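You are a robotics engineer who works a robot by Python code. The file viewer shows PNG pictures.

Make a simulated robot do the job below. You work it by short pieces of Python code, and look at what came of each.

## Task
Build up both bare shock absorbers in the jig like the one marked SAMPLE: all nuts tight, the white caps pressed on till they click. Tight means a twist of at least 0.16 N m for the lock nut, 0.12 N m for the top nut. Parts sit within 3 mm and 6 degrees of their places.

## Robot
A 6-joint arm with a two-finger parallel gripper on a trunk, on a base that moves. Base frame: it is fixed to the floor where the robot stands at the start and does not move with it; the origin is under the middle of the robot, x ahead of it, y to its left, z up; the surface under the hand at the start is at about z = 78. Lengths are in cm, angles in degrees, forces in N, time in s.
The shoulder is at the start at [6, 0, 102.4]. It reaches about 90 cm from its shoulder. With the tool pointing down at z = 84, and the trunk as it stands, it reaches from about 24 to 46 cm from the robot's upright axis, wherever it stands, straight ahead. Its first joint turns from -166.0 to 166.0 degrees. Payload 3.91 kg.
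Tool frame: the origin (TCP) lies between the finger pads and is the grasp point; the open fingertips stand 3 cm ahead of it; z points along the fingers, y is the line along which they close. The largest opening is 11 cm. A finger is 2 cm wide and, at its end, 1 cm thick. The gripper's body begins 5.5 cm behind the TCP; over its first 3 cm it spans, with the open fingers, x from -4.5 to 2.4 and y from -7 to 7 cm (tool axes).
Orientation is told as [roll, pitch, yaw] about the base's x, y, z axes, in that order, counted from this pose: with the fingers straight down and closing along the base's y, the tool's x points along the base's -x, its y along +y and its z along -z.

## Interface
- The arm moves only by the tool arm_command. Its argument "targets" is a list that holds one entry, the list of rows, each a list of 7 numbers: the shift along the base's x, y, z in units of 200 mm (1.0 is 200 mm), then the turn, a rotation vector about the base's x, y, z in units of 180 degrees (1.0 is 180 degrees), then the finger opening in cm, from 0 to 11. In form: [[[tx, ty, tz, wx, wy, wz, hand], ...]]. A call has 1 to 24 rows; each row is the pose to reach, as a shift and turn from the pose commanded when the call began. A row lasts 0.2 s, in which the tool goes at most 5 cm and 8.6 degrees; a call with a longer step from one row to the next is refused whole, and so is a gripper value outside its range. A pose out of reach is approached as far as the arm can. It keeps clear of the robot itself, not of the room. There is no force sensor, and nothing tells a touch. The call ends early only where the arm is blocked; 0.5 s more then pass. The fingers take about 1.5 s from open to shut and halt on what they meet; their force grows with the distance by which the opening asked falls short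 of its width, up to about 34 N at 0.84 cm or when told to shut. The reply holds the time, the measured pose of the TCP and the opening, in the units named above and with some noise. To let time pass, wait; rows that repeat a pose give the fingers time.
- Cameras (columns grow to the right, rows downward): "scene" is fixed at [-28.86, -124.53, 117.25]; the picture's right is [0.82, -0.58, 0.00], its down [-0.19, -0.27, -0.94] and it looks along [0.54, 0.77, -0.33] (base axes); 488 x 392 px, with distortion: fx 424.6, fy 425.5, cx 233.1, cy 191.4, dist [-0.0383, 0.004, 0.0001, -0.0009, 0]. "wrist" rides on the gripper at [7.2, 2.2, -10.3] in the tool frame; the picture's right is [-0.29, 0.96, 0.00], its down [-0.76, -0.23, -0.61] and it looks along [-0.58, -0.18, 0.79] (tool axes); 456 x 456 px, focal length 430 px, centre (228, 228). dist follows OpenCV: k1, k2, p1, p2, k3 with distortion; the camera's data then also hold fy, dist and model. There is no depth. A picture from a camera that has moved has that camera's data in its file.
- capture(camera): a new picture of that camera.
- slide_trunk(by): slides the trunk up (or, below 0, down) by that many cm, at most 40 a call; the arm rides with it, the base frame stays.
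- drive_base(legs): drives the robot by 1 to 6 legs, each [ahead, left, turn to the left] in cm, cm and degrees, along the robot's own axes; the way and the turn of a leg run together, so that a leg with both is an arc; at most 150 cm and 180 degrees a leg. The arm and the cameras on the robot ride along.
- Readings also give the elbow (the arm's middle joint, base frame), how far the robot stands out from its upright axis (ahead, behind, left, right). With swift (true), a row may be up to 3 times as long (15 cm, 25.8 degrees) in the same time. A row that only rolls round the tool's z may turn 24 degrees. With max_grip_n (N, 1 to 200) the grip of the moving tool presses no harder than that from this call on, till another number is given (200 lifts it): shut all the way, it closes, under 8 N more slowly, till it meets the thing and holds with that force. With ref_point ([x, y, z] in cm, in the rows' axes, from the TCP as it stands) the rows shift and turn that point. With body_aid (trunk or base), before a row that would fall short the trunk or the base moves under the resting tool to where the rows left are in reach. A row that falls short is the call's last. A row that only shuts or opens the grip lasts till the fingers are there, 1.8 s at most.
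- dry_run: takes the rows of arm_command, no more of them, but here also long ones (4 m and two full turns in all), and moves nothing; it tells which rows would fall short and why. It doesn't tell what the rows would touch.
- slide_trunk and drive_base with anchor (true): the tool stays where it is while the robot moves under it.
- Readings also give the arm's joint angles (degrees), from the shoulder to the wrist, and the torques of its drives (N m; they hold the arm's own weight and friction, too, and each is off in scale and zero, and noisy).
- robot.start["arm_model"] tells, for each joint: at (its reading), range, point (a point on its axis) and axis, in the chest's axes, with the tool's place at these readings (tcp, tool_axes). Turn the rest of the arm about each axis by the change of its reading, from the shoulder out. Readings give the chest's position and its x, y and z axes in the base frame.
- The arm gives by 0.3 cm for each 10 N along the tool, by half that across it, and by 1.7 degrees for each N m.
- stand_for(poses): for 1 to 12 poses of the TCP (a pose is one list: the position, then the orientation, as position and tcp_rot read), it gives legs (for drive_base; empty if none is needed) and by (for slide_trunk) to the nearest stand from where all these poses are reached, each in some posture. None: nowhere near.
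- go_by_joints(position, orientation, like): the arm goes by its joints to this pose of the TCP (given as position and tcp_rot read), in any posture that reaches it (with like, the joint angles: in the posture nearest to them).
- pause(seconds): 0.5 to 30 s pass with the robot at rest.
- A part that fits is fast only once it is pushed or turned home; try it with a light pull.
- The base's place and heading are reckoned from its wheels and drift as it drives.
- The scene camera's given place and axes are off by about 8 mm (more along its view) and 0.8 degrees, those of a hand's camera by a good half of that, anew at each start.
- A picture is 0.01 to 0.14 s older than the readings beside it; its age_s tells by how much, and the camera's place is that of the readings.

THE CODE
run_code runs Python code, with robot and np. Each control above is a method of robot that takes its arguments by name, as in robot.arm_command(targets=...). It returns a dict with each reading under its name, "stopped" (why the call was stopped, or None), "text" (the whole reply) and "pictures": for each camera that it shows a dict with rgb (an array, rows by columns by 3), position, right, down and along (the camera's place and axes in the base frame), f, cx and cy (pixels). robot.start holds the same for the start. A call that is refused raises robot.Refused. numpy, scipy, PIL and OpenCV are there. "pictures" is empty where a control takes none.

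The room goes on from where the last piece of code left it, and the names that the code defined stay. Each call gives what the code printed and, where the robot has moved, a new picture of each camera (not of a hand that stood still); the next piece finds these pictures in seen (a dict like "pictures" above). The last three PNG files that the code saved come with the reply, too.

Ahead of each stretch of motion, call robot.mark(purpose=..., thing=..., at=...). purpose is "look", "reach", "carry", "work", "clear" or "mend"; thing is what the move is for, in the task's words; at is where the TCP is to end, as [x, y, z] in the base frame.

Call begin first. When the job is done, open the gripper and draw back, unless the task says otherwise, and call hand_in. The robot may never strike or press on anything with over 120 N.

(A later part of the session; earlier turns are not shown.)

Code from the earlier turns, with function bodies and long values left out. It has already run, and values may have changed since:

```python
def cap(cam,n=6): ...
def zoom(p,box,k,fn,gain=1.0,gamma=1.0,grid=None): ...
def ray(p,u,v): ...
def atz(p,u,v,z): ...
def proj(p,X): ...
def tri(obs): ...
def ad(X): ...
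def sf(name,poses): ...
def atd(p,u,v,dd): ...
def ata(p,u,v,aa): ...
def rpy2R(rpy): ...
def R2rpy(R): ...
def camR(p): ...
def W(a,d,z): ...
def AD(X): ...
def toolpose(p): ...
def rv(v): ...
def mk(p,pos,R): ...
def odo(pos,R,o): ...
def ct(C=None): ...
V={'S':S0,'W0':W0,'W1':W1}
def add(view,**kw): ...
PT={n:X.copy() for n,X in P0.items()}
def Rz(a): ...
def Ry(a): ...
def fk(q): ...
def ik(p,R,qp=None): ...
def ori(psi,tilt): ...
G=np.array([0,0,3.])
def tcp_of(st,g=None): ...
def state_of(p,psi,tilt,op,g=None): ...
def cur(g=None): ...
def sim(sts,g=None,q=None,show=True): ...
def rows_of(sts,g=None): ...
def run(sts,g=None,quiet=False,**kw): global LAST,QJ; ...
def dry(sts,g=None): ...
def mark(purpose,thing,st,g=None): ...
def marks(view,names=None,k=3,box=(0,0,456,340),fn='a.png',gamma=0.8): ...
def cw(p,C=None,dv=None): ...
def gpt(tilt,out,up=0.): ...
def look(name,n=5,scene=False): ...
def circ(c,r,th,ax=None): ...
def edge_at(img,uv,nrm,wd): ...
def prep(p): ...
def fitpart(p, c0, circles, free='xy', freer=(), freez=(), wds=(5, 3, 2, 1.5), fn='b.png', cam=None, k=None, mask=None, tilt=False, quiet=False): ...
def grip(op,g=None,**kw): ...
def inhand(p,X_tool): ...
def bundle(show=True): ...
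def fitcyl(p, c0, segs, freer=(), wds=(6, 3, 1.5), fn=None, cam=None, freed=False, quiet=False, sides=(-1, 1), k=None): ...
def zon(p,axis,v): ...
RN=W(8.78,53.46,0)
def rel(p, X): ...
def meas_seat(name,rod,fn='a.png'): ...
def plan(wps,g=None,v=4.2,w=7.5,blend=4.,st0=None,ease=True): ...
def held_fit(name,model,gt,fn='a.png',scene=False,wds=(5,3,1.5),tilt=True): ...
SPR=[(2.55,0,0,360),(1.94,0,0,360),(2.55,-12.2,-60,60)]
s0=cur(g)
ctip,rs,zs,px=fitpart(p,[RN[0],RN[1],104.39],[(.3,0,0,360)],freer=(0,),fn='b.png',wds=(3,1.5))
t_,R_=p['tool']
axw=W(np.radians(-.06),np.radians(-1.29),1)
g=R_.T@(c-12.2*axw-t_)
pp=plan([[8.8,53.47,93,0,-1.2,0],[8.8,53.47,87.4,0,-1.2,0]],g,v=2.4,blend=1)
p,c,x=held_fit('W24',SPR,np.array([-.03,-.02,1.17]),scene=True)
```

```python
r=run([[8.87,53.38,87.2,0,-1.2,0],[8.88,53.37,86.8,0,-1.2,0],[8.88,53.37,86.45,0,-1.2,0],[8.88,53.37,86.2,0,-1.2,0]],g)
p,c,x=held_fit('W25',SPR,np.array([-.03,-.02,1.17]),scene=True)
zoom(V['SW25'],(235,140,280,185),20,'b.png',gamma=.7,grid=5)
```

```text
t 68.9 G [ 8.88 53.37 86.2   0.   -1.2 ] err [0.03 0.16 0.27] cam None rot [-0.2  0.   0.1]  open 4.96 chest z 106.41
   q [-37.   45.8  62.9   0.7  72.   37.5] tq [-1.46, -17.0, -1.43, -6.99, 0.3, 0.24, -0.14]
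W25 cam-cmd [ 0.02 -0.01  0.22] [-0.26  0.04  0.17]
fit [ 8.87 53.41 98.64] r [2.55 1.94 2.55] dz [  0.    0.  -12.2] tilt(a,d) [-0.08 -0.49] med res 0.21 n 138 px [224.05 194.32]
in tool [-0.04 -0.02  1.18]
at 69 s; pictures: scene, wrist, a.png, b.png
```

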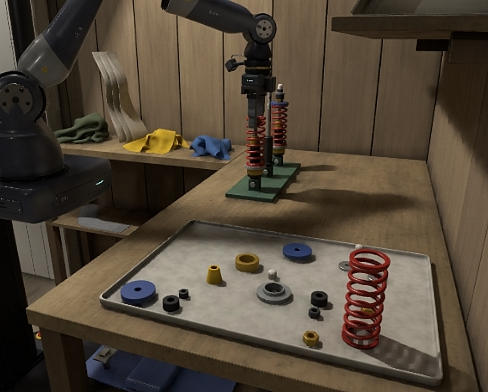

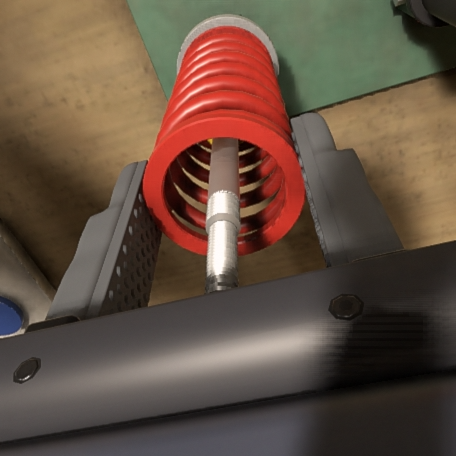

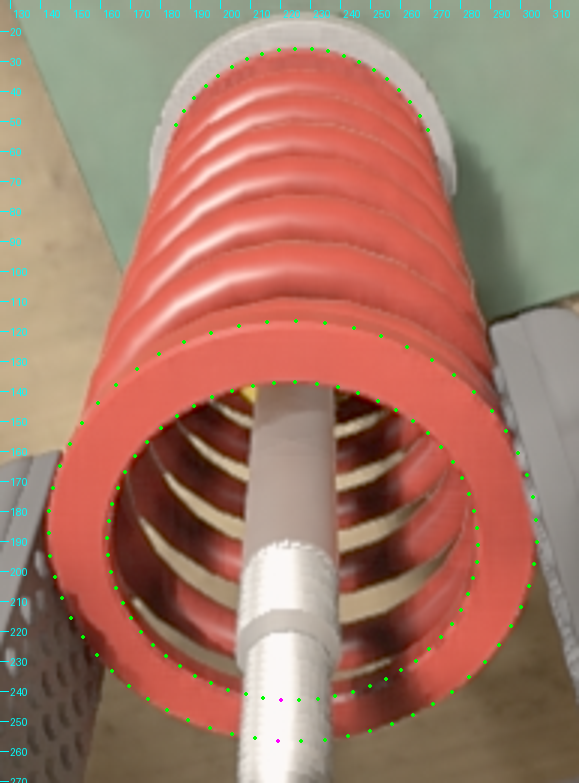

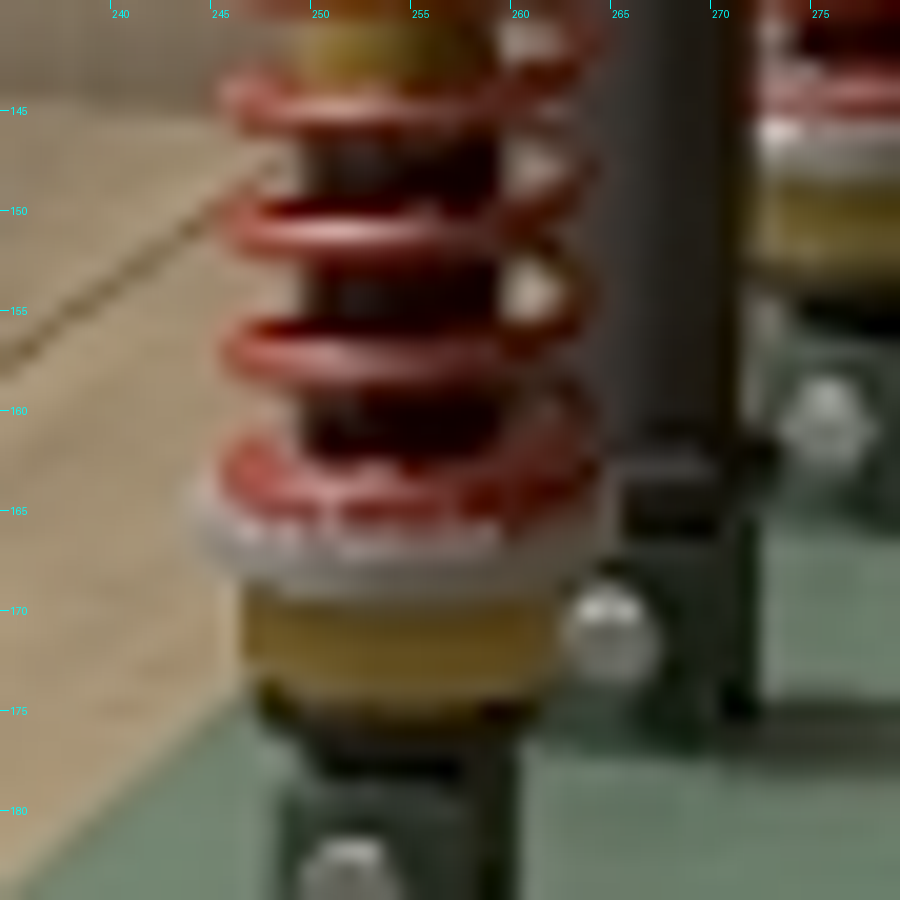

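```python
bundle(['tipN','tipM','blue1','ring2','seat1','cone1','springB','ln1','ln2','w1','w2','bush1','tn1','cap1','blue2'])
c1=cw(V['W1'])
for uv in [(176,45),(200,113),(230,200),(257,280),(190,20),(240,4)]: print(uv,AD(atz(c1,*uv,79.2)))
BLUE=[(.55,0,0,360),(2.9,0,0,360),(2.9,-.85,-60,60)]
fitpart(V['W2'],PT['blue2'],BLUE,freer=(0,1),freez=(2,),fn='a.png',wds=(3,1.5,1))
fitpart(V['S'],PT['blue1'],BLUE+[(1.7,-1.3,-30,30)],freer=(0,1),freez=(2,3),fn='b.png',wds=(1.5,1))
```

```text
cost 40.5 {'m': array([-0.13,  0.05,  0.06, -0.21,  0.14,  0.1 ]), 's': array([ 0.2 ,  0.2 , -0.57, -0.13, -0.56, -0.15]), 'o': array([ 0.04, -0.76,  0.47])} sd m [0.03 0.03 0.05 0.1  0.09 0.1 ]
blue1 [-45.54  51.53  79.54] [0.06 0.07 0.06]
blue2 [-22.77  72.4   79.54] [0.06 0.08 0.06]
bush1 [-46.36  57.98  79.67] [0.06 0.07 0.06]
cap1 [-32.3   70.16  79.51] [0.08 0.09 0.07]
cone1 [-36.79  61.08  80.86] [0.05 0.07 0.05]
ln1 [-46.68  79.85  79.3 ] [0.07 0.09 0.06]
ln2 [-37.01  86.68  79.3 ] [0.06 0.14 0.07]
ring2 [-30.14  64.81  79.85] [0.04 0.07 0.05]
seat1 [-37.43  71.92  79.66] [0.06 0.08 0.06]
springB [-42.95  86.17  90.58] [0.16 0.14 0.07]
tipM [ 20.85  53.34 104.39] [0.22 0.27 0.08]
tipN [  8.76  53.39 104.39] [0.05 0.07 0.07]
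tn1 [-43.01  58.42  79.29] [0.06 0.07 0.06]
w1 [-24.06  82.05  78.78] [0.07 0.09 0.07]
w2 [-26.41  87.32  78.78] [0.08 0.15 0.08]
dv {'W15': array([ 0.  , -0.02, -0.04]), 'W21': array([-0.  , -0.01,  0.03]), 'W23': array([-0.  ,  0.02,  0.01])}
[('W1', 'springA', [0.4, 1.7]), ('W3', 'ring2', [-0.3, -1.0]), ('W21', 'springA', [0.3, -1.1]), ('F', (1, 3.24, 3), [-1.0, -0.3]), ('F', (-1, -3.01, 3), [1.2, 0.5])]
(176, 45) [-49.56  48.4   79.2 ]
(200, 113) [-49.49  55.35  79.2 ]
(230, 200) [-49.46  66.57  79.2 ]
(257, 280) [-49.5   80.29  79.2 ]
(190, 20) [-47.6   46.72  79.2 ]
(240, 4) [-42.91  46.71  79.2 ]
fit [-22.75  72.38  79.54] r [0.47 2.8  2.9 ] dz [ 0.   0.  -0.5] tilt(a,d)  med res 0.32 n 140 px [355.26  43.21]
fit [-45.58  51.52  79.54] r [0.48 2.78 2.9  1.7 ] dz [ 0.    0.   -1.21 -1.48] tilt(a,d)  med res 0.12 n 150 px [137.42 288.89]
at 69 s; pictures: a.png, b.png
```

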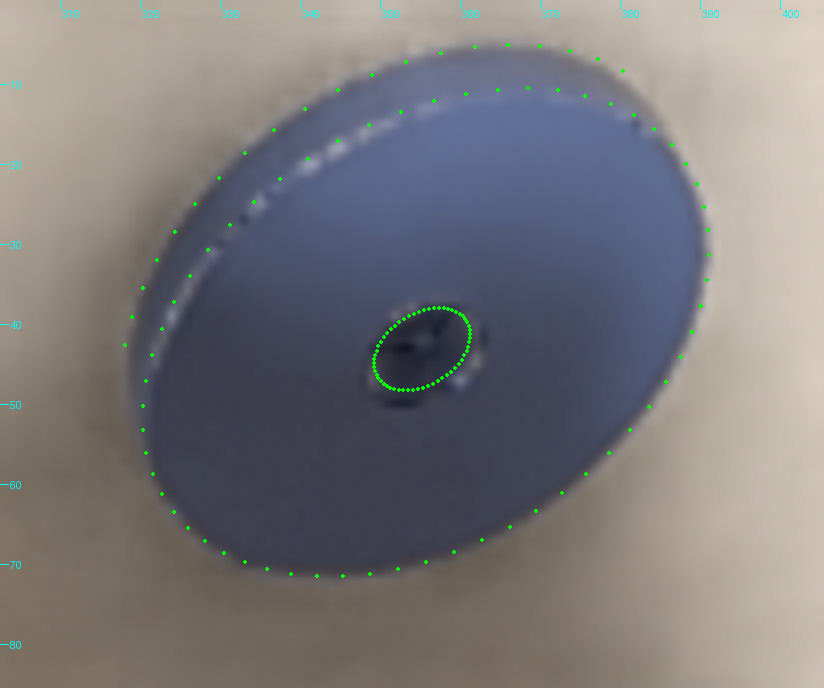

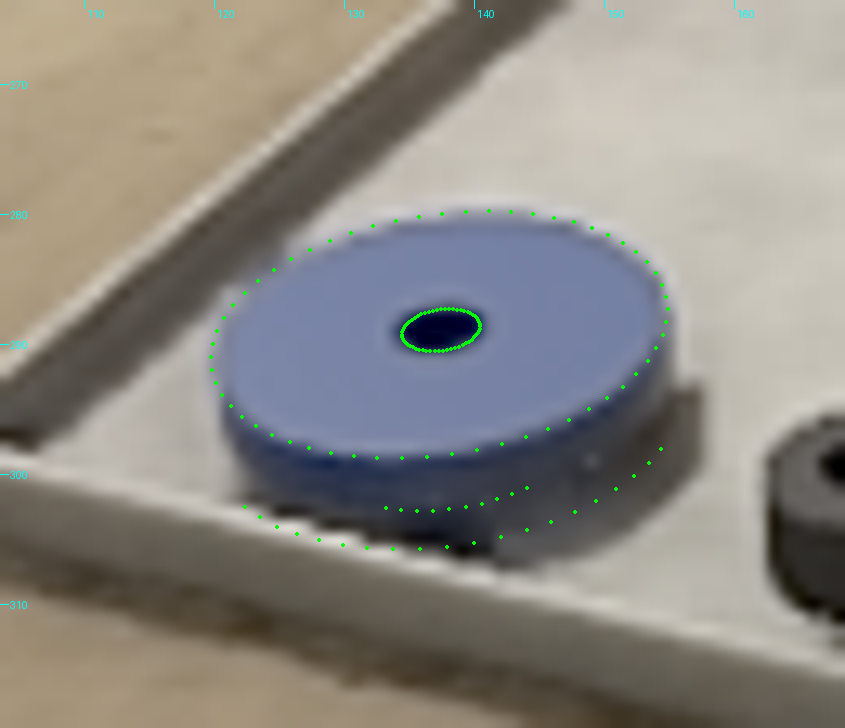

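```python
mark('clear','spring',[8.8,53.4,107,0,0,6.5])
r=grip(6.5,g,quiet=True)
g=G.copy(); s0=cur(g); a,d,z=AD(PT['blue1'])
mark('reach','blue top plate for the first shock absorber',[a,d,78.7,58,0,6.5],g)
pp=plan([[s0[0],s0[1],107.5,0,0,6.5],[-4,53,107.5,8,0,6.5],[a,d,90,58,0,6.5],[a,d,81.8,58,0,6.5]],g,blend=[2,6,5]); q=sim(pp,g); print(pp[:7,:3])
r=run(pp,g)
p=look('W26',scene=True); 
BLUE=[(.56,0,0,360),(2.82,0,0,360),(2.82,-.75,-60,60)]
c,rs,zs,px=fitpart(p,PT['blue1'],BLUE,freer=(0,1),freez=(2,),fn='a.png',wds=(6,3,1.5)); print(rel(p,c))
zoom(V['SW26'],(235,75,300,195),10,'b.png',gamma=.7,grid=10)
```

```text
21 rows; q end [ 28.  50.  88.   0.  42. -85.] min [-37.  25.  55.   0.  42. -85.] max [28. 50. 92.  1. 84. 38.] min|J6| 42.0 reach 59.3 step 10.0
[[  8.87  53.25  98.25]
 [  8.87  53.25 101.6 ]
 [  8.86  53.25 105.79]
 [  5.63  53.19 107.5 ]
 [  1.45  53.11 107.49]
 [ -2.72  53.01 107.12]
 [ -6.79  52.9  106.17]]
t 74.6 G [-45.54  51.53  81.8   58.     0.  ] err [-0.    0.13  0.07] cam None rot [ 0.08  0.05 -0.1 ]  open 6.46 chest z 106.48
   q [ 27.4  49.5  88.5   0.   42.  -84.4] tq [-0.86, -16.96, -1.18, -4.86, 0.05, 0.09, -0.07]
W26 cam-cmd [ 0.14 -0.1  -0.01] [-0.02  0.07  0.03]
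fit [-45.42  51.43  79.54] r [0.55 2.77 2.82] dz [ 0.    0.   -0.47] tilt(a,d)  med res 0.23 n 140 px [227.39 134.78]
[-45.5   51.42  79.51]
at 75 s; pictures: scene, wrist, a.png, b.png
```

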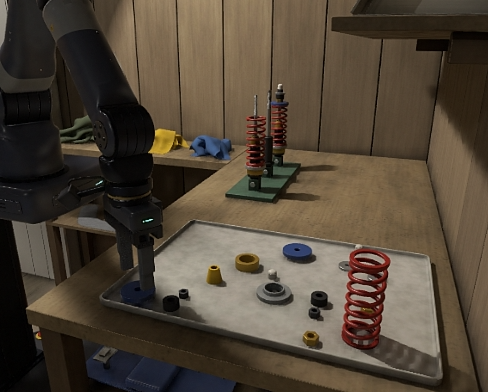

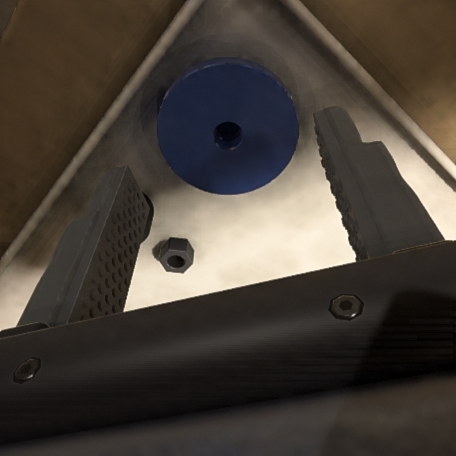

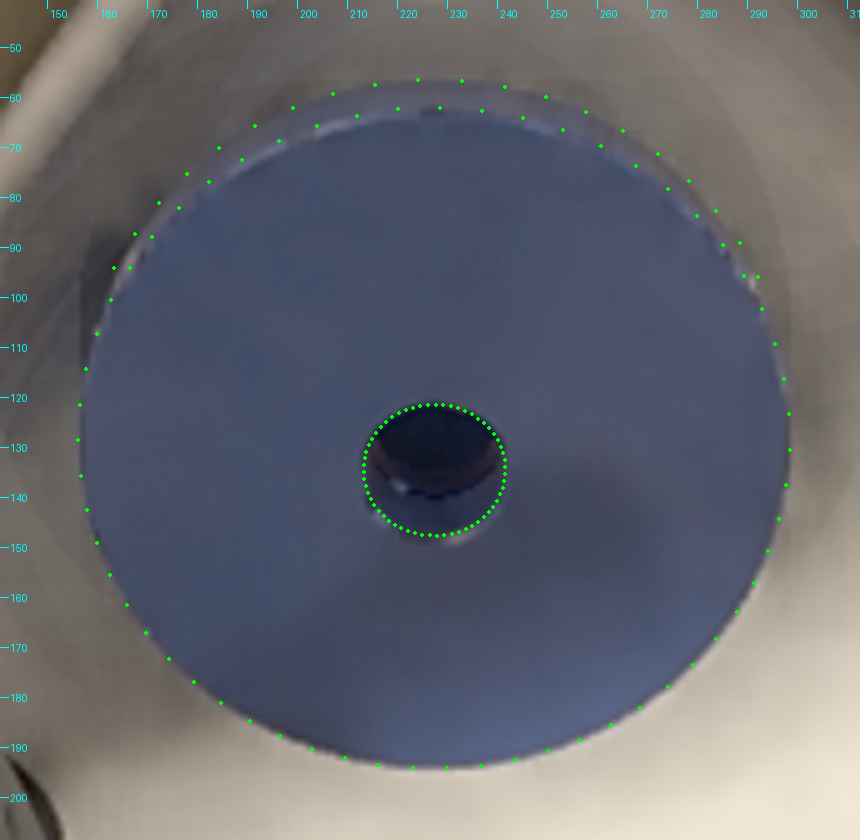

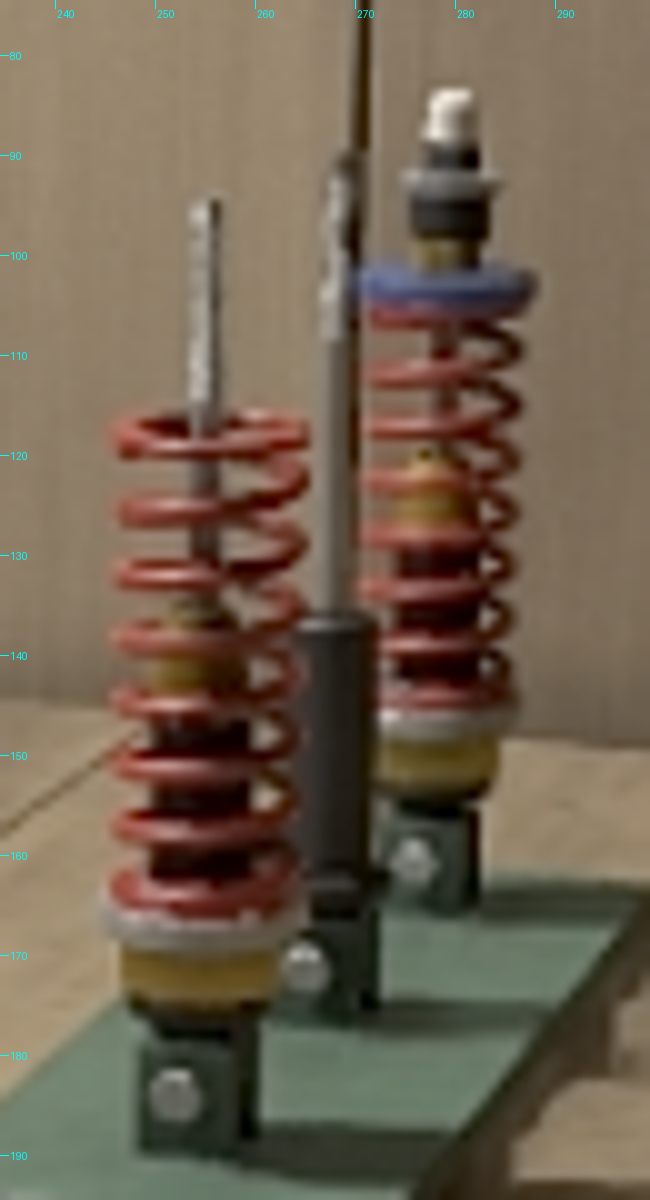

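```python
add('W26',blue1=px,tn1=(176.5,260))
r=run(plan([[-45.5,51.44,78.72,58,0,6.5]],g,v=2),g)
r=grip(0,g,max_grip_n=22)
BLUE=[(.55,0,0,360),(2.77,0,-70,70),(2.77,0,110,250),(2.77,-.6,-60,60)]
p,c,x=held_fit('W27',BLUE,np.array([0,0,2.15]),tilt=False)
```

```text
t 75.7 G [-45.5   51.44  78.72  58.     0.  ] err [-0.12  0.02 -0.12] cam None rot [ 0.17  0.11 -0.1 ]  open 6.46 chest z 106.48
   q [ 27.4  53.6  88.1   0.   38.4 -84.4] tq [-0.96, -18.34, -1.13, -4.96, 0.08, 0.11, -0.1]
t 76.7 G [-45.5   51.44  78.72  58.     0.  ] err [-0.14 -0.   -0.08] cam None rot [ 0.08  0.05 -0.  ]  open 5.36 chest z 106.49
   q [ 27.4  53.6  88.1   0.   38.5 -84.4] tq [0.03, -17.34, -1.48, -4.45, 0.0, 0.23, -0.22]
W27 cam-cmd [ 0.02 -0.03 -0.09] [0.09 0.07 0.08]
fit [-45.53  51.43  79.47] r [0.55 2.77 2.77 2.77] dz [ 0.   0.   0.  -0.6] tilt(a,d)  med res 0.19 n 126 px [224.85 177.73]
in tool [-0.02  0.01  2.16]
at 77 s; pictures: scene, wrist, a.png
```

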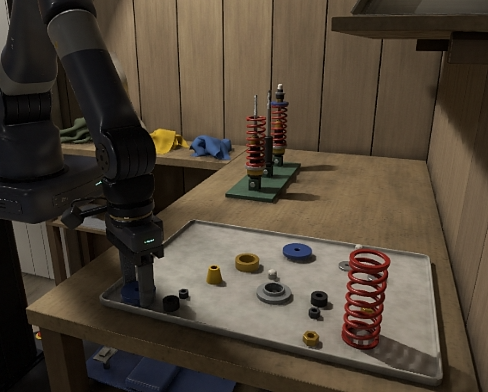

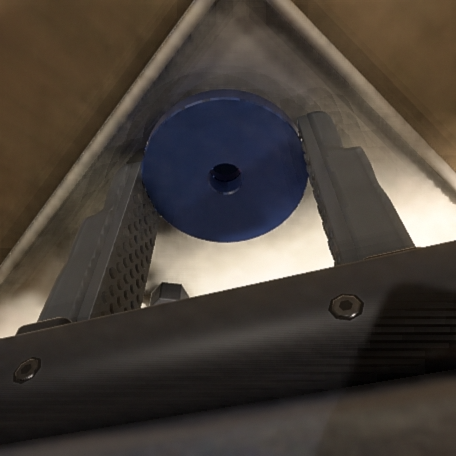

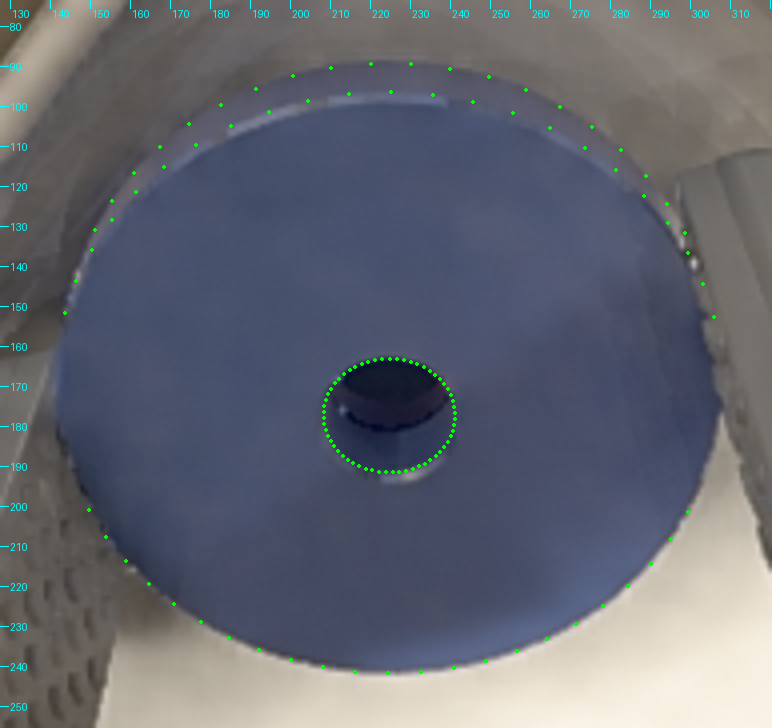

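```python
RN=W(8.77,53.39,0)
g=np.array([-.02,0,2.16]); s0=cur(g)
mark('carry','blue top plate onto the first shock absorber',[8.77,53.4,99.3,10,0,0],g)
pp=plan([[s0[0],s0[1],88,58,0,0],[-6,53.3,109,16,0,0],[8.77,53.39,109.3,10,0,0],[8.77,53.39,106.4,10,0,0]],g,blend=[4,5,1.4]); q=sim(pp,g)
r=run(pp,g)
p,c,x=held_fit('W28',BLUE,g,scene=True)
zoom(V['SW28'],(230,65,285,125),16,'c.png',gamma=.7,grid=5)
cs_,_,_,_=fitpart(p,[RN[0],RN[1],98.6],[(2.55,0,-70,70),(1.94,0,-70,70)],fn='b.png',wds=(6,3,1.5))
```

```text
20 rows; q end [-37.  41.  56.   0.  83.  28.] min [-37.  25.  54.   0.  40. -85.] max [28. 51. 93.  0. 87. 28.] min|J6| 40.0 reach 59.8 step 9.0
t 81.8 G [  8.77  53.39 106.4   10.     0.  ] err [ 0.07 -0.04  0.05] cam None rot [-0.04 -0.2   0.2 ]  open 5.37 chest z 106.37
   q [-37.3  40.8  55.8  -0.1  83.5  28. ] tq [-0.57, -18.58, -1.37, -8.03, 0.17, 0.13, -0.21]
W28 cam-cmd [-0.01 -0.26 -0.05] [ 0.04 -0.23  0.34]
fit [  8.81  53.24 106.44] r [0.55 2.77 2.77 2.77] dz [ 0.   0.   0.  -0.6] tilt(a,d) [ 0.14 -0.21] med res 0.17 n 126 px [224.92 178.2 ]
in tool [-0.02  0.01  2.12]
fit [ 8.8  53.43 98.6 ] r [2.55 1.94] dz [0 0] tilt(a,d)  med res 0.28 n 46 px [226.35  96.84]
at 82 s; pictures: scene, wrist, a.png, c.png, b.png
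```

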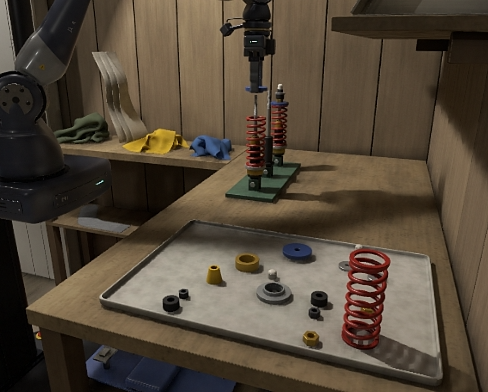

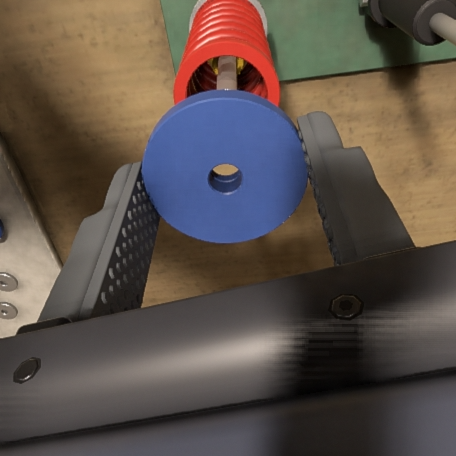

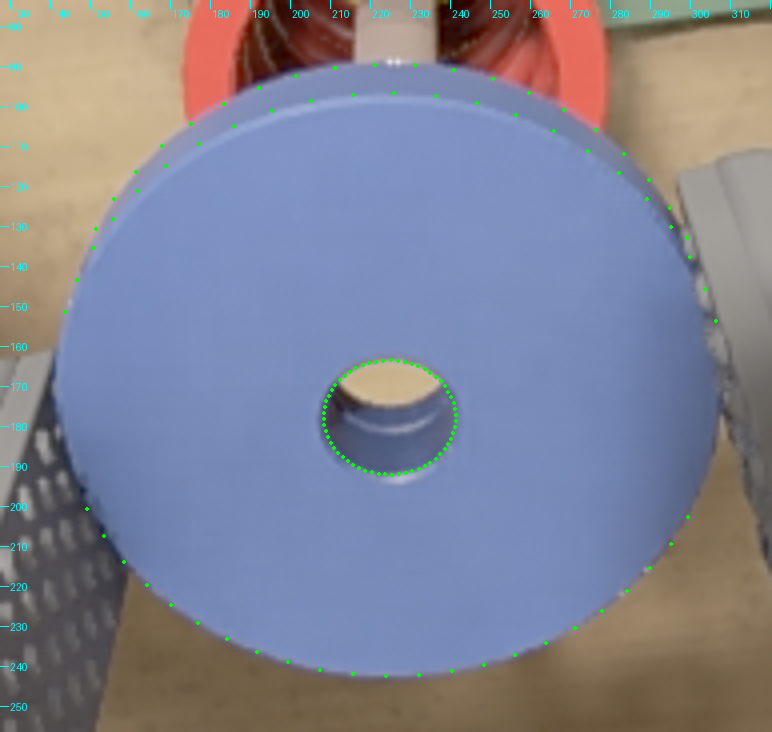

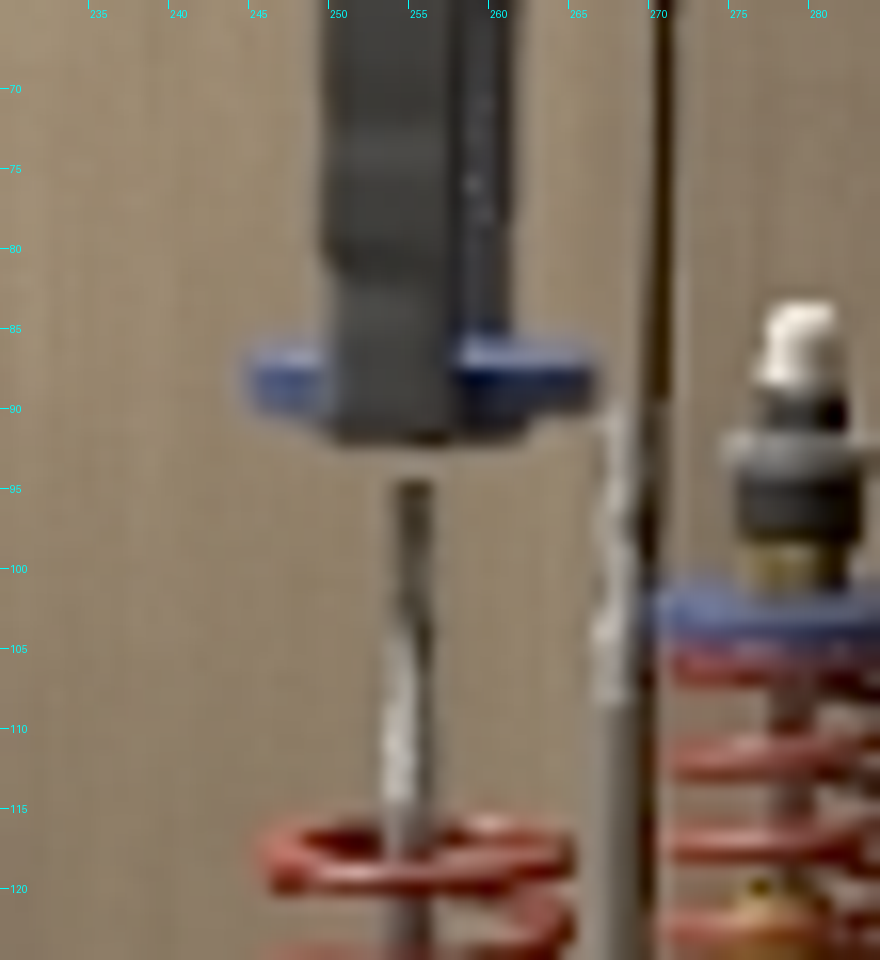

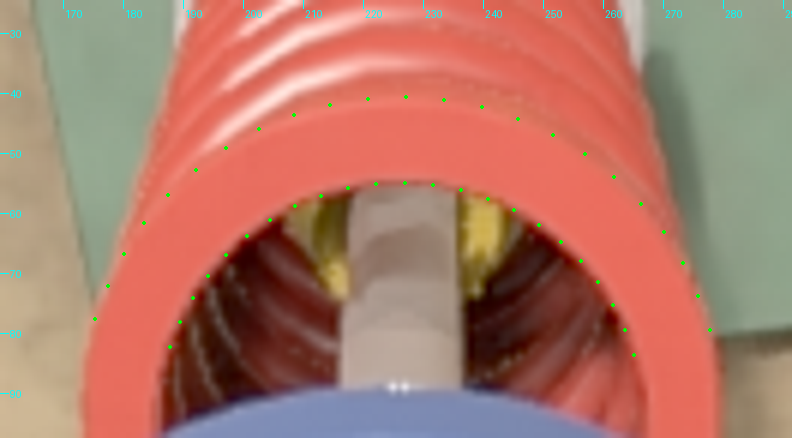

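```python
r=run([[8.77,53.39,z_,10,0,0] for z_ in (106,105.5,104.9,104.2)],g)
BLUE2=[(2.77,0,-70,70),(2.77,0,110,160),(2.77,0,200,250),(2.77,-.6,-60,60),(.55,0,-100,100)]
p,c,x=held_fit('W29',BLUE2,g)
ctip,_,_,_=fitpart(p,[RN[0],RN[1],104.39],[(.3,0,0,360)],fn='b.png',wds=(5,3,1.5)); print('tip-plate',AD(ctip-c))
```

```text
t 83.0 G [  8.77  53.39 104.2   10.     0.  ] err [ 0.06 -0.04 -0.04] cam None rot [-0.04 -0.2   0.2 ]  open 5.37 chest z 106.38
   q [-37.2  41.8  57.9  -0.1  80.4  27.9] tq [-0.16, -18.14, -1.48, -8.34, 0.07, 0.04, -0.2]
W29 cam-cmd [ 0.19 -0.08 -0.16] [-0.02 -0.17  0.3 ]
fit [  8.91  53.33 104.14] r [2.77 2.77 2.77 2.77 0.55] dz [ 0.   0.   0.  -0.6  0. ] tilt(a,d) [ 0.19 -0.07] med res 0.25 n 92 px [225.01 178.19]
in tool [-0.02  0.02  2.12]
fit [  8.88  53.21 104.39] r [0.3] dz [0] tilt(a,d)  med res 0.25 n 60 px [223.82 179.18]
tip-plate [-0.02 -0.12  0.25]
at 83 s; pictures: scene, wrist, a.png, b.png
```

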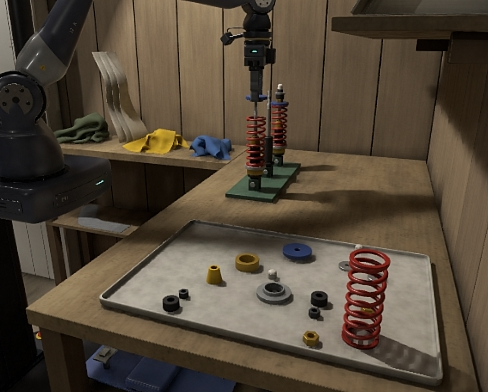

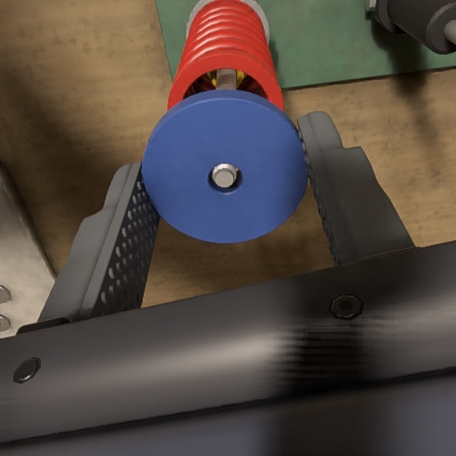

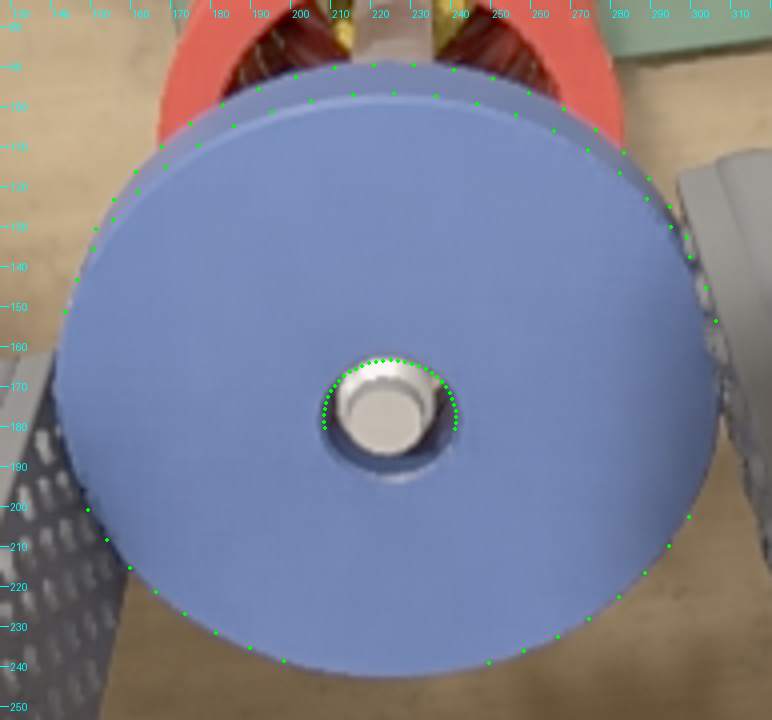

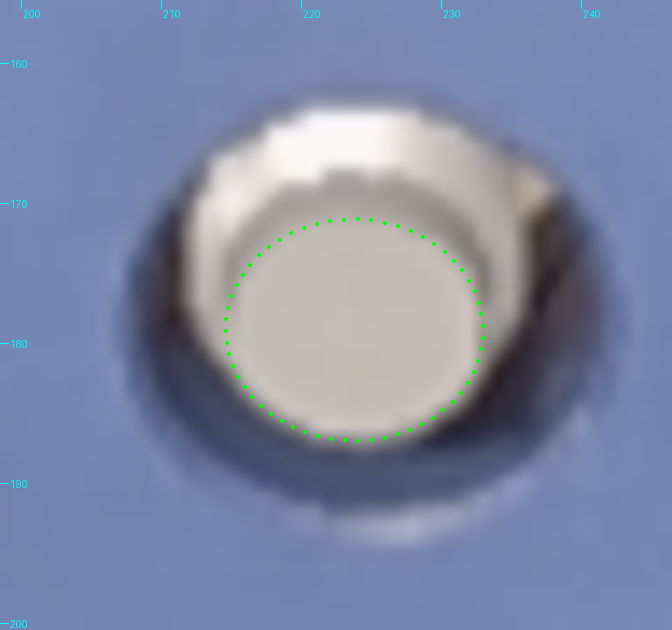

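```python
r=run(plan([[8.76,53.33,99.4,10,0,0]],g,v=1.4),g)
p,c,x=held_fit('W30',BLUE2,g,scene=True)
zoom(V['SW30'],(235,75,295,135),15,'c.png',gamma=.7,grid=5)
```

```text
t 84.3 G [ 8.76 53.33 99.4  10.    0.  ] err [ 0.18 -0.07  0.12] cam None rot [-0.02 -0.1   0.2 ]  open 5.37 chest z 106.38
   q [-37.3  44.1  62.4   0.   73.5  27.9] tq [0.73, -15.67, -1.6, -7.36, -0.21, -0.47, -0.19]
W30 cam-cmd [ 0.05 -0.17  0.1 ] [-0.03 -0.19  0.34]
fit [ 8.88 53.22 99.53] r [2.77 2.77 2.77 2.77 0.55] dz [ 0.   0.   0.  -0.6  0. ] tilt(a,d) [ 0.24 -0.11] med res 0.31 n 92 px [224.99 178.17]
in tool [-0.03  0.01  2.14]
at 84 s; pictures: scene, wrist, a.png, c.png
```

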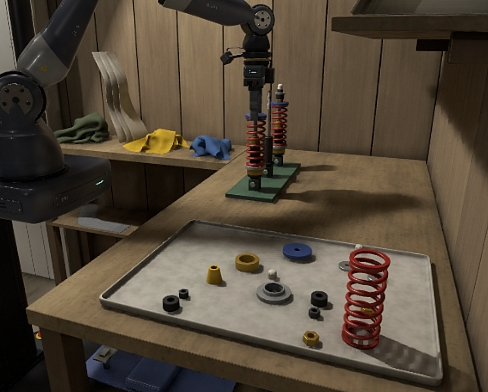

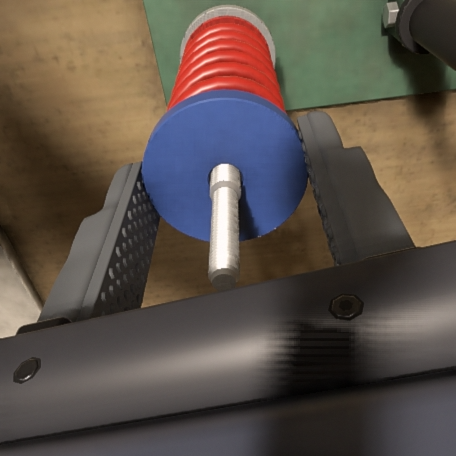

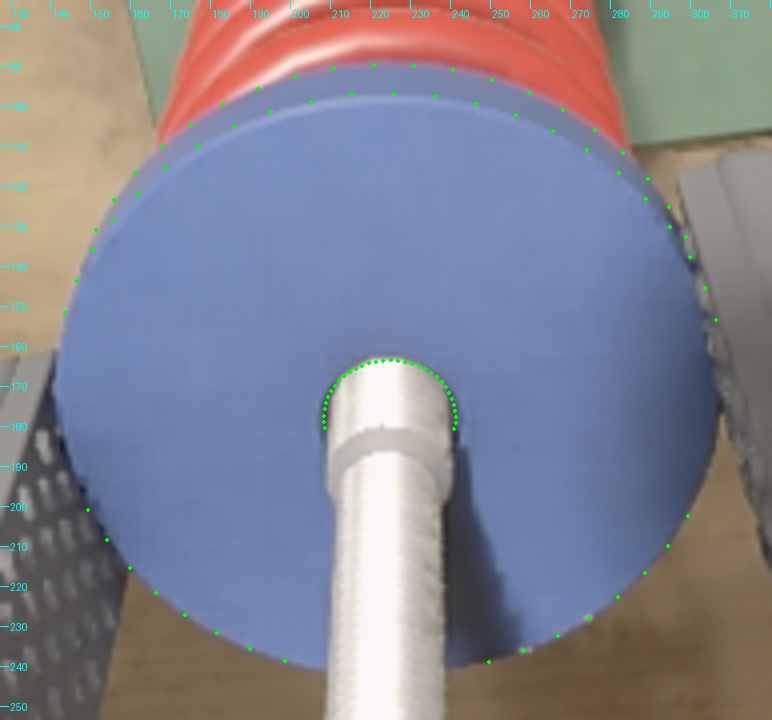

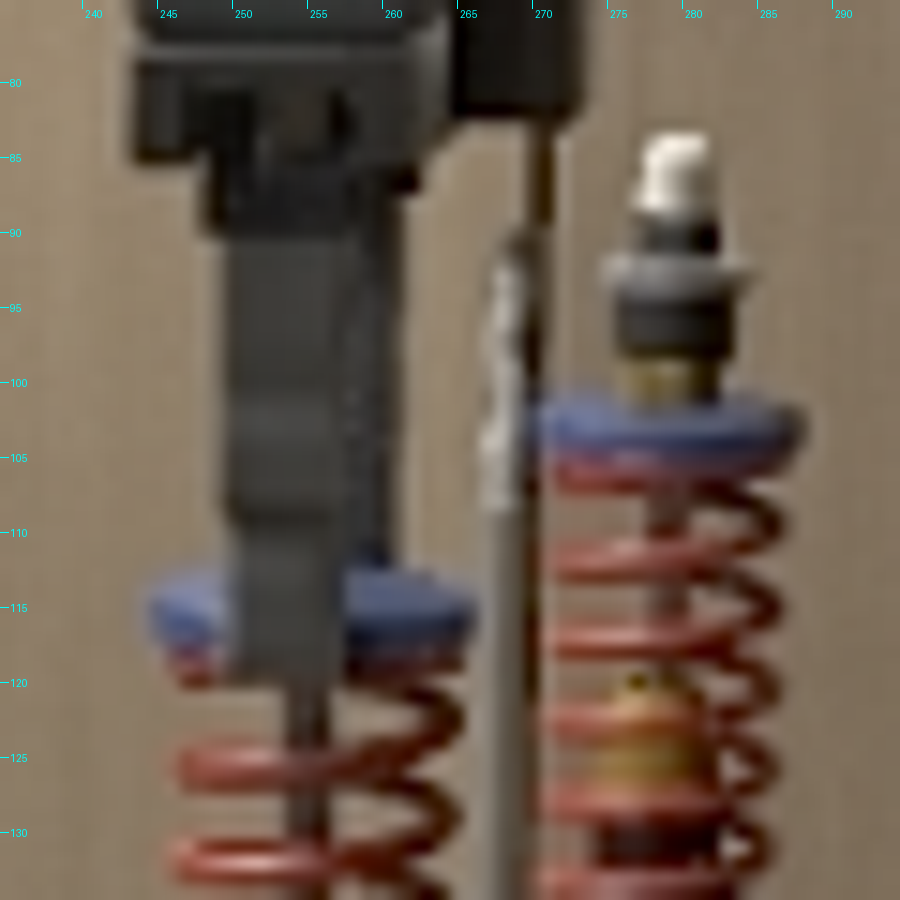

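```python
mark('clear','blue top plate',[8.8,53.3,107,10,0,6.6])
r=grip(6.6,g,quiet=True)
g=gpt(42,0.25); s0=cur(g); a,d,z=AD(PT['ring2'])
mark('reach','gold ring for the second shock absorber',[a,d,78.6,-35,42,6],g)
pp=plan([[s0[0],s0[1],108,10,0,6.6],[-5,55,106,0,12,6.4],[a+1,d-1,90,-35,40,6],[a,d,82,-35,42,6]],g,blend=[1.8,6,4]); q=sim(pp,g,show='all')
sim(plan([[a,d,78.6,-35,42,6]],g,st0=pp[-1]),g,q)
```

```text
[  8.6  52.5 100.   10.    0.    6.6] [-37.  43.  61.   0.  76.  28.  57.   2.]
[  8.6  52.5 103.2  10.    0.    6.6] [-37.  42.  58.   0.  80.  28.  58.   5.]
[  8.4  52.5 107.2   9.9   0.2   6.6] [-37.  40.  54.  -0.  86.  28.  60.   6.]
[  4.8  53.2 107.4   7.2   3.4   6.5] [-34.  35.  61.  -2.  81.  28.  57.   7.]
[  0.9  53.9 106.9   4.3   6.8   6.5] [-31.  31.  69.  -3.  74.  28.  54.   7.]
[ -3.   54.7 106.    1.1  10.3   6.4] [-27.  28.  75.  -5.  68.  28.  52.   7.]
[ -6.6  55.7 104.6  -2.8  14.    6.4] [-24.  26.  81.  -7.  61.  30.  49.   7.]
[-10.   56.8 102.7  -7.3  17.8   6.3] [-20.  25.  86. -11.  53.  34.  47.   7.]
[-13.3  58.  100.5 -12.   21.6   6.3] [-17.  26.  90. -15.  46.  39.  45.   7.]
[-16.6  59.2  98.3 -16.7  25.4   6.2] [-14.  28.  94. -21.  39.  47.  44.   7.]
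[-19.8  60.4  96.2 -21.5  29.2   6.2] [-12.  30.  96. -30.  33.  57.  42.  10.]
[-23.1  61.6  94.  -26.3  33.    6.1] [ -9.  33.  97. -43.  28.  71.  42.  14.]
[-26.4  62.8  91.8 -31.1  36.9   6. ] [ -7.  37.  98. -58.  26.  88.  42.  17.]
[-28.9  63.8  88.8 -34.3  39.9   6. ] [ -5.  43.  97. -74.  25. 106.  42.  18.]
[-29.7  64.3  85.7 -35.   41.1   6. ] [ -4.  48.  97. -86.  25. 118.  42.  12.]
[-29.9  64.6  83.6 -35.   41.6   6. ] [ -4.  51.  96. -93.  25. 125.  42.   7.]
[-30.1  64.8  82.4 -35.   41.9   6. ] [ -4.  53.  96. -97.  25. 129.  43.   4.]
[-30.1  64.8  82.  -35.   42.    6. ] [ -4.  53.  96. -98.  26. 130.  43.   1.]
1 rows; q end [  -4.   58.   94. -105.   26.  139.] min [  -4.   58.   94. -105.   26.  139.] max [  -4.   58.   94. -105.   26.  139.] min|J6| 26.0 reach 43.3 step 8.0
at 85 s; pictures: scene, wrist
```

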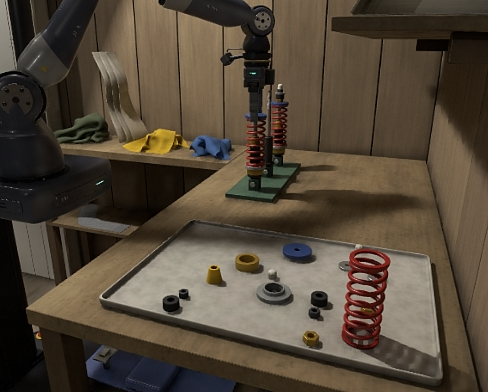

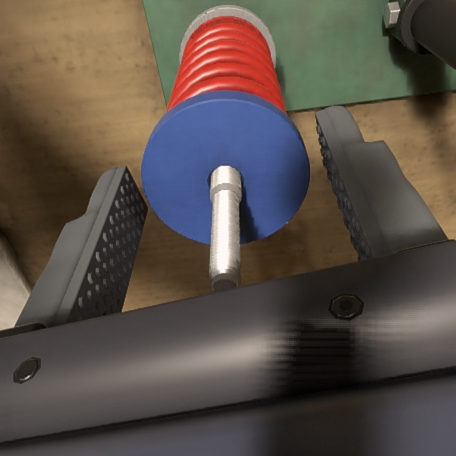

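```python
r=run(pp,g)
p=look('W31')
RING=[(2.19,0,0,360),(1.46,0,0,360),(2.19,-1.55,-70,70)]
c,rs,zs,px=fitpart(p,PT['ring2'],RING,free='xyz',fn='a.png',wds=(8,4,1.5)); print(rel(p,c))
```

```text
t 89.7 G [-30.14  64.81  82.   -35.    42.  ] err [ 0.11 -0.01 -0.08] cam None rot [-0.04 -0.12  0.13]  open 6.06 chest z 106.42
   q [ -4.1  53.4  95.8 -97.8  25.8 130.6] tq [-0.56, -17.83, -1.38, -4.37, -0.2, 0.57, -0.1]
W31 cam-cmd [ 0.04 -0.2  -0.13] [ 0.14 -0.06  0.06]
fit [-30.22  64.85  79.77] r [2.19 1.46 2.19] dz [ 0.    0.   -1.55] tilt(a,d)  med res 0.38 n 142 px [206.12  89.57]
[-30.29  64.96  79.88]
at 90 s; pictures: scene, wrist, a.png
```

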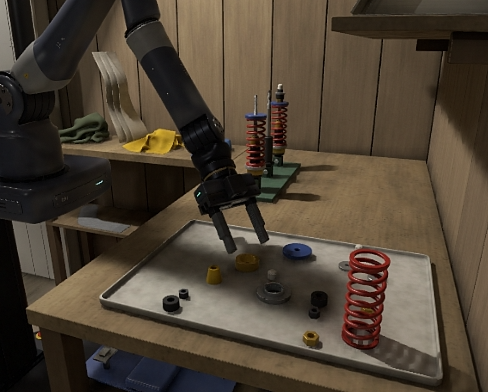

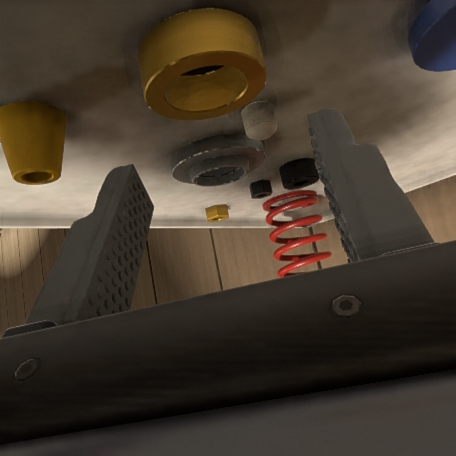

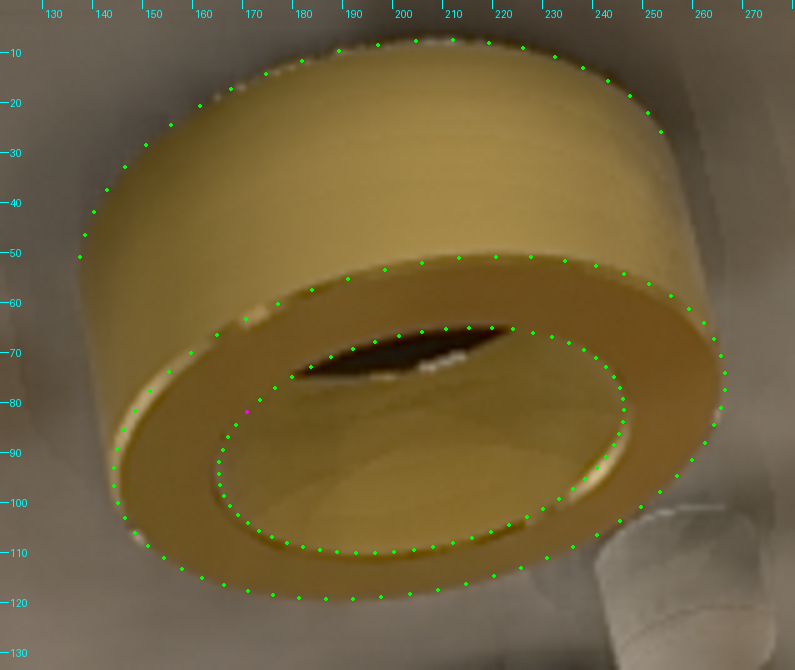

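```python
r=run(plan([[-30.26,64.92,78.66,-35,42,6]],g,v=2),g)
r=grip(0,g,max_grip_n=22)
RINGH=[(2.19,0,-60,60),(2.19,0,120,240),(1.46,0,0,360),(2.19,-1.55,-60,60)]
p,c,x=held_fit('W32',RINGH,np.array([0,0,2.18]),tilt=False)
if abs(r['opening']-4.25)<.15:
    g=x.copy(); s0=cur(g); RM=W(20.85,53.34,0)
    mark('carry','gold ring onto the second shock absorber',[20.85,53.34,85.4,0,42,0],g)
    pp=plan([[s0[0],s0[1],90,-35,42,0],[-5,56,110,-15,42,0],[20.85,53.34,110,0,42,0],[20.85,53.34,107.2,0,42,0]],g,blend=[4,5,1.4]); sim(pp,g)
    r=run(pp,g)
    p,c,x=held_fit('W33',RINGH,g,scene=True); marks('W33',['tipM'],fn='b.png')
    cb,nb=fitcyl(p,RM,[(.39,101.5,103.8)],wds=(12,5,1.5))
    zoom(V['SW33'],(240,60,295,125),15,'c.png',gamma=.7,grid=5)
```

```text
t 90.9 G [-30.26  64.92  78.66 -35.    42.  ] err [ 0.12 -0.01 -0.09] cam None rot [-0.04 -0.12  0.13]  open 6.06 chest z 106.42
   q [  -3.8   58.3   94.2 -104.9   26.3  138.1] tq [-0.48, -17.59, -1.51, -4.17, -0.24, 0.73, -0.1]
t 92.0 G [-30.26  64.92  78.66 -35.    42.  ] err [ 0.   -0.07 -0.01] cam None rot [-0.12  0.   -0.13]  open 4.3 chest z 106.41
   q [  -3.8   58.3   94.4 -105.5   26.3  139. ] tq [-0.71, -18.67, -1.23, -3.83, -0.1, 0.83, -0.19]
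W32 cam-cmd [ 0.06 -0.05  0.05] [-0.09 -0.04 -0.05]
fit [-30.15  64.68  79.9 ] r [2.19 2.19 1.46 2.19] dz [ 0.    0.    0.   -1.55] tilt(a,d)  med res 0.45 n 120 px [221.96 174.53]
in tool [ 0.14 -0.04  2.13]
20 rows; q end [-58.  42.  63. -42.  58.  76.] min [ -58.   20.   62. -102.   25.   74.] max [ -4.  56. 100. -41.  60. 134.] min|J6| 25.0 reach 57.0 step 12.0
t 97.1 G [ 20.85  53.34 107.2    0.    42.  ] err [-0.02  0.1   0.07] cam None rot [ 0.1 -0.   0.2]  open 4.3 chest z 106.35
   q [-57.6  41.4  63.4 -42.1  58.   75.9] tq [-0.34, -18.81, -1.28, -8.05, -0.5, -0.11, -0.23]
W33 cam-cmd [-0.12  0.18  0.03] [ 0.14 -0.05  0.1 ]
fit [ 20.8   53.64 107.2 ] r [2.19 2.19 1.46 2.19] dz [ 0.    0.    0.   -1.55] tilt(a,d) [-0.42 -0.7 ] med res 0.43 n 120 px [223.15 174.48]
in tool [ 0.05 -0.03  2.28]
cyl [20.83 53.34] normal [0.99 0.16] shift [-0.02  0.  ] r [] res 1.2
at 97 s; pictures: scene, wrist, a.png, b.png, c.png
```

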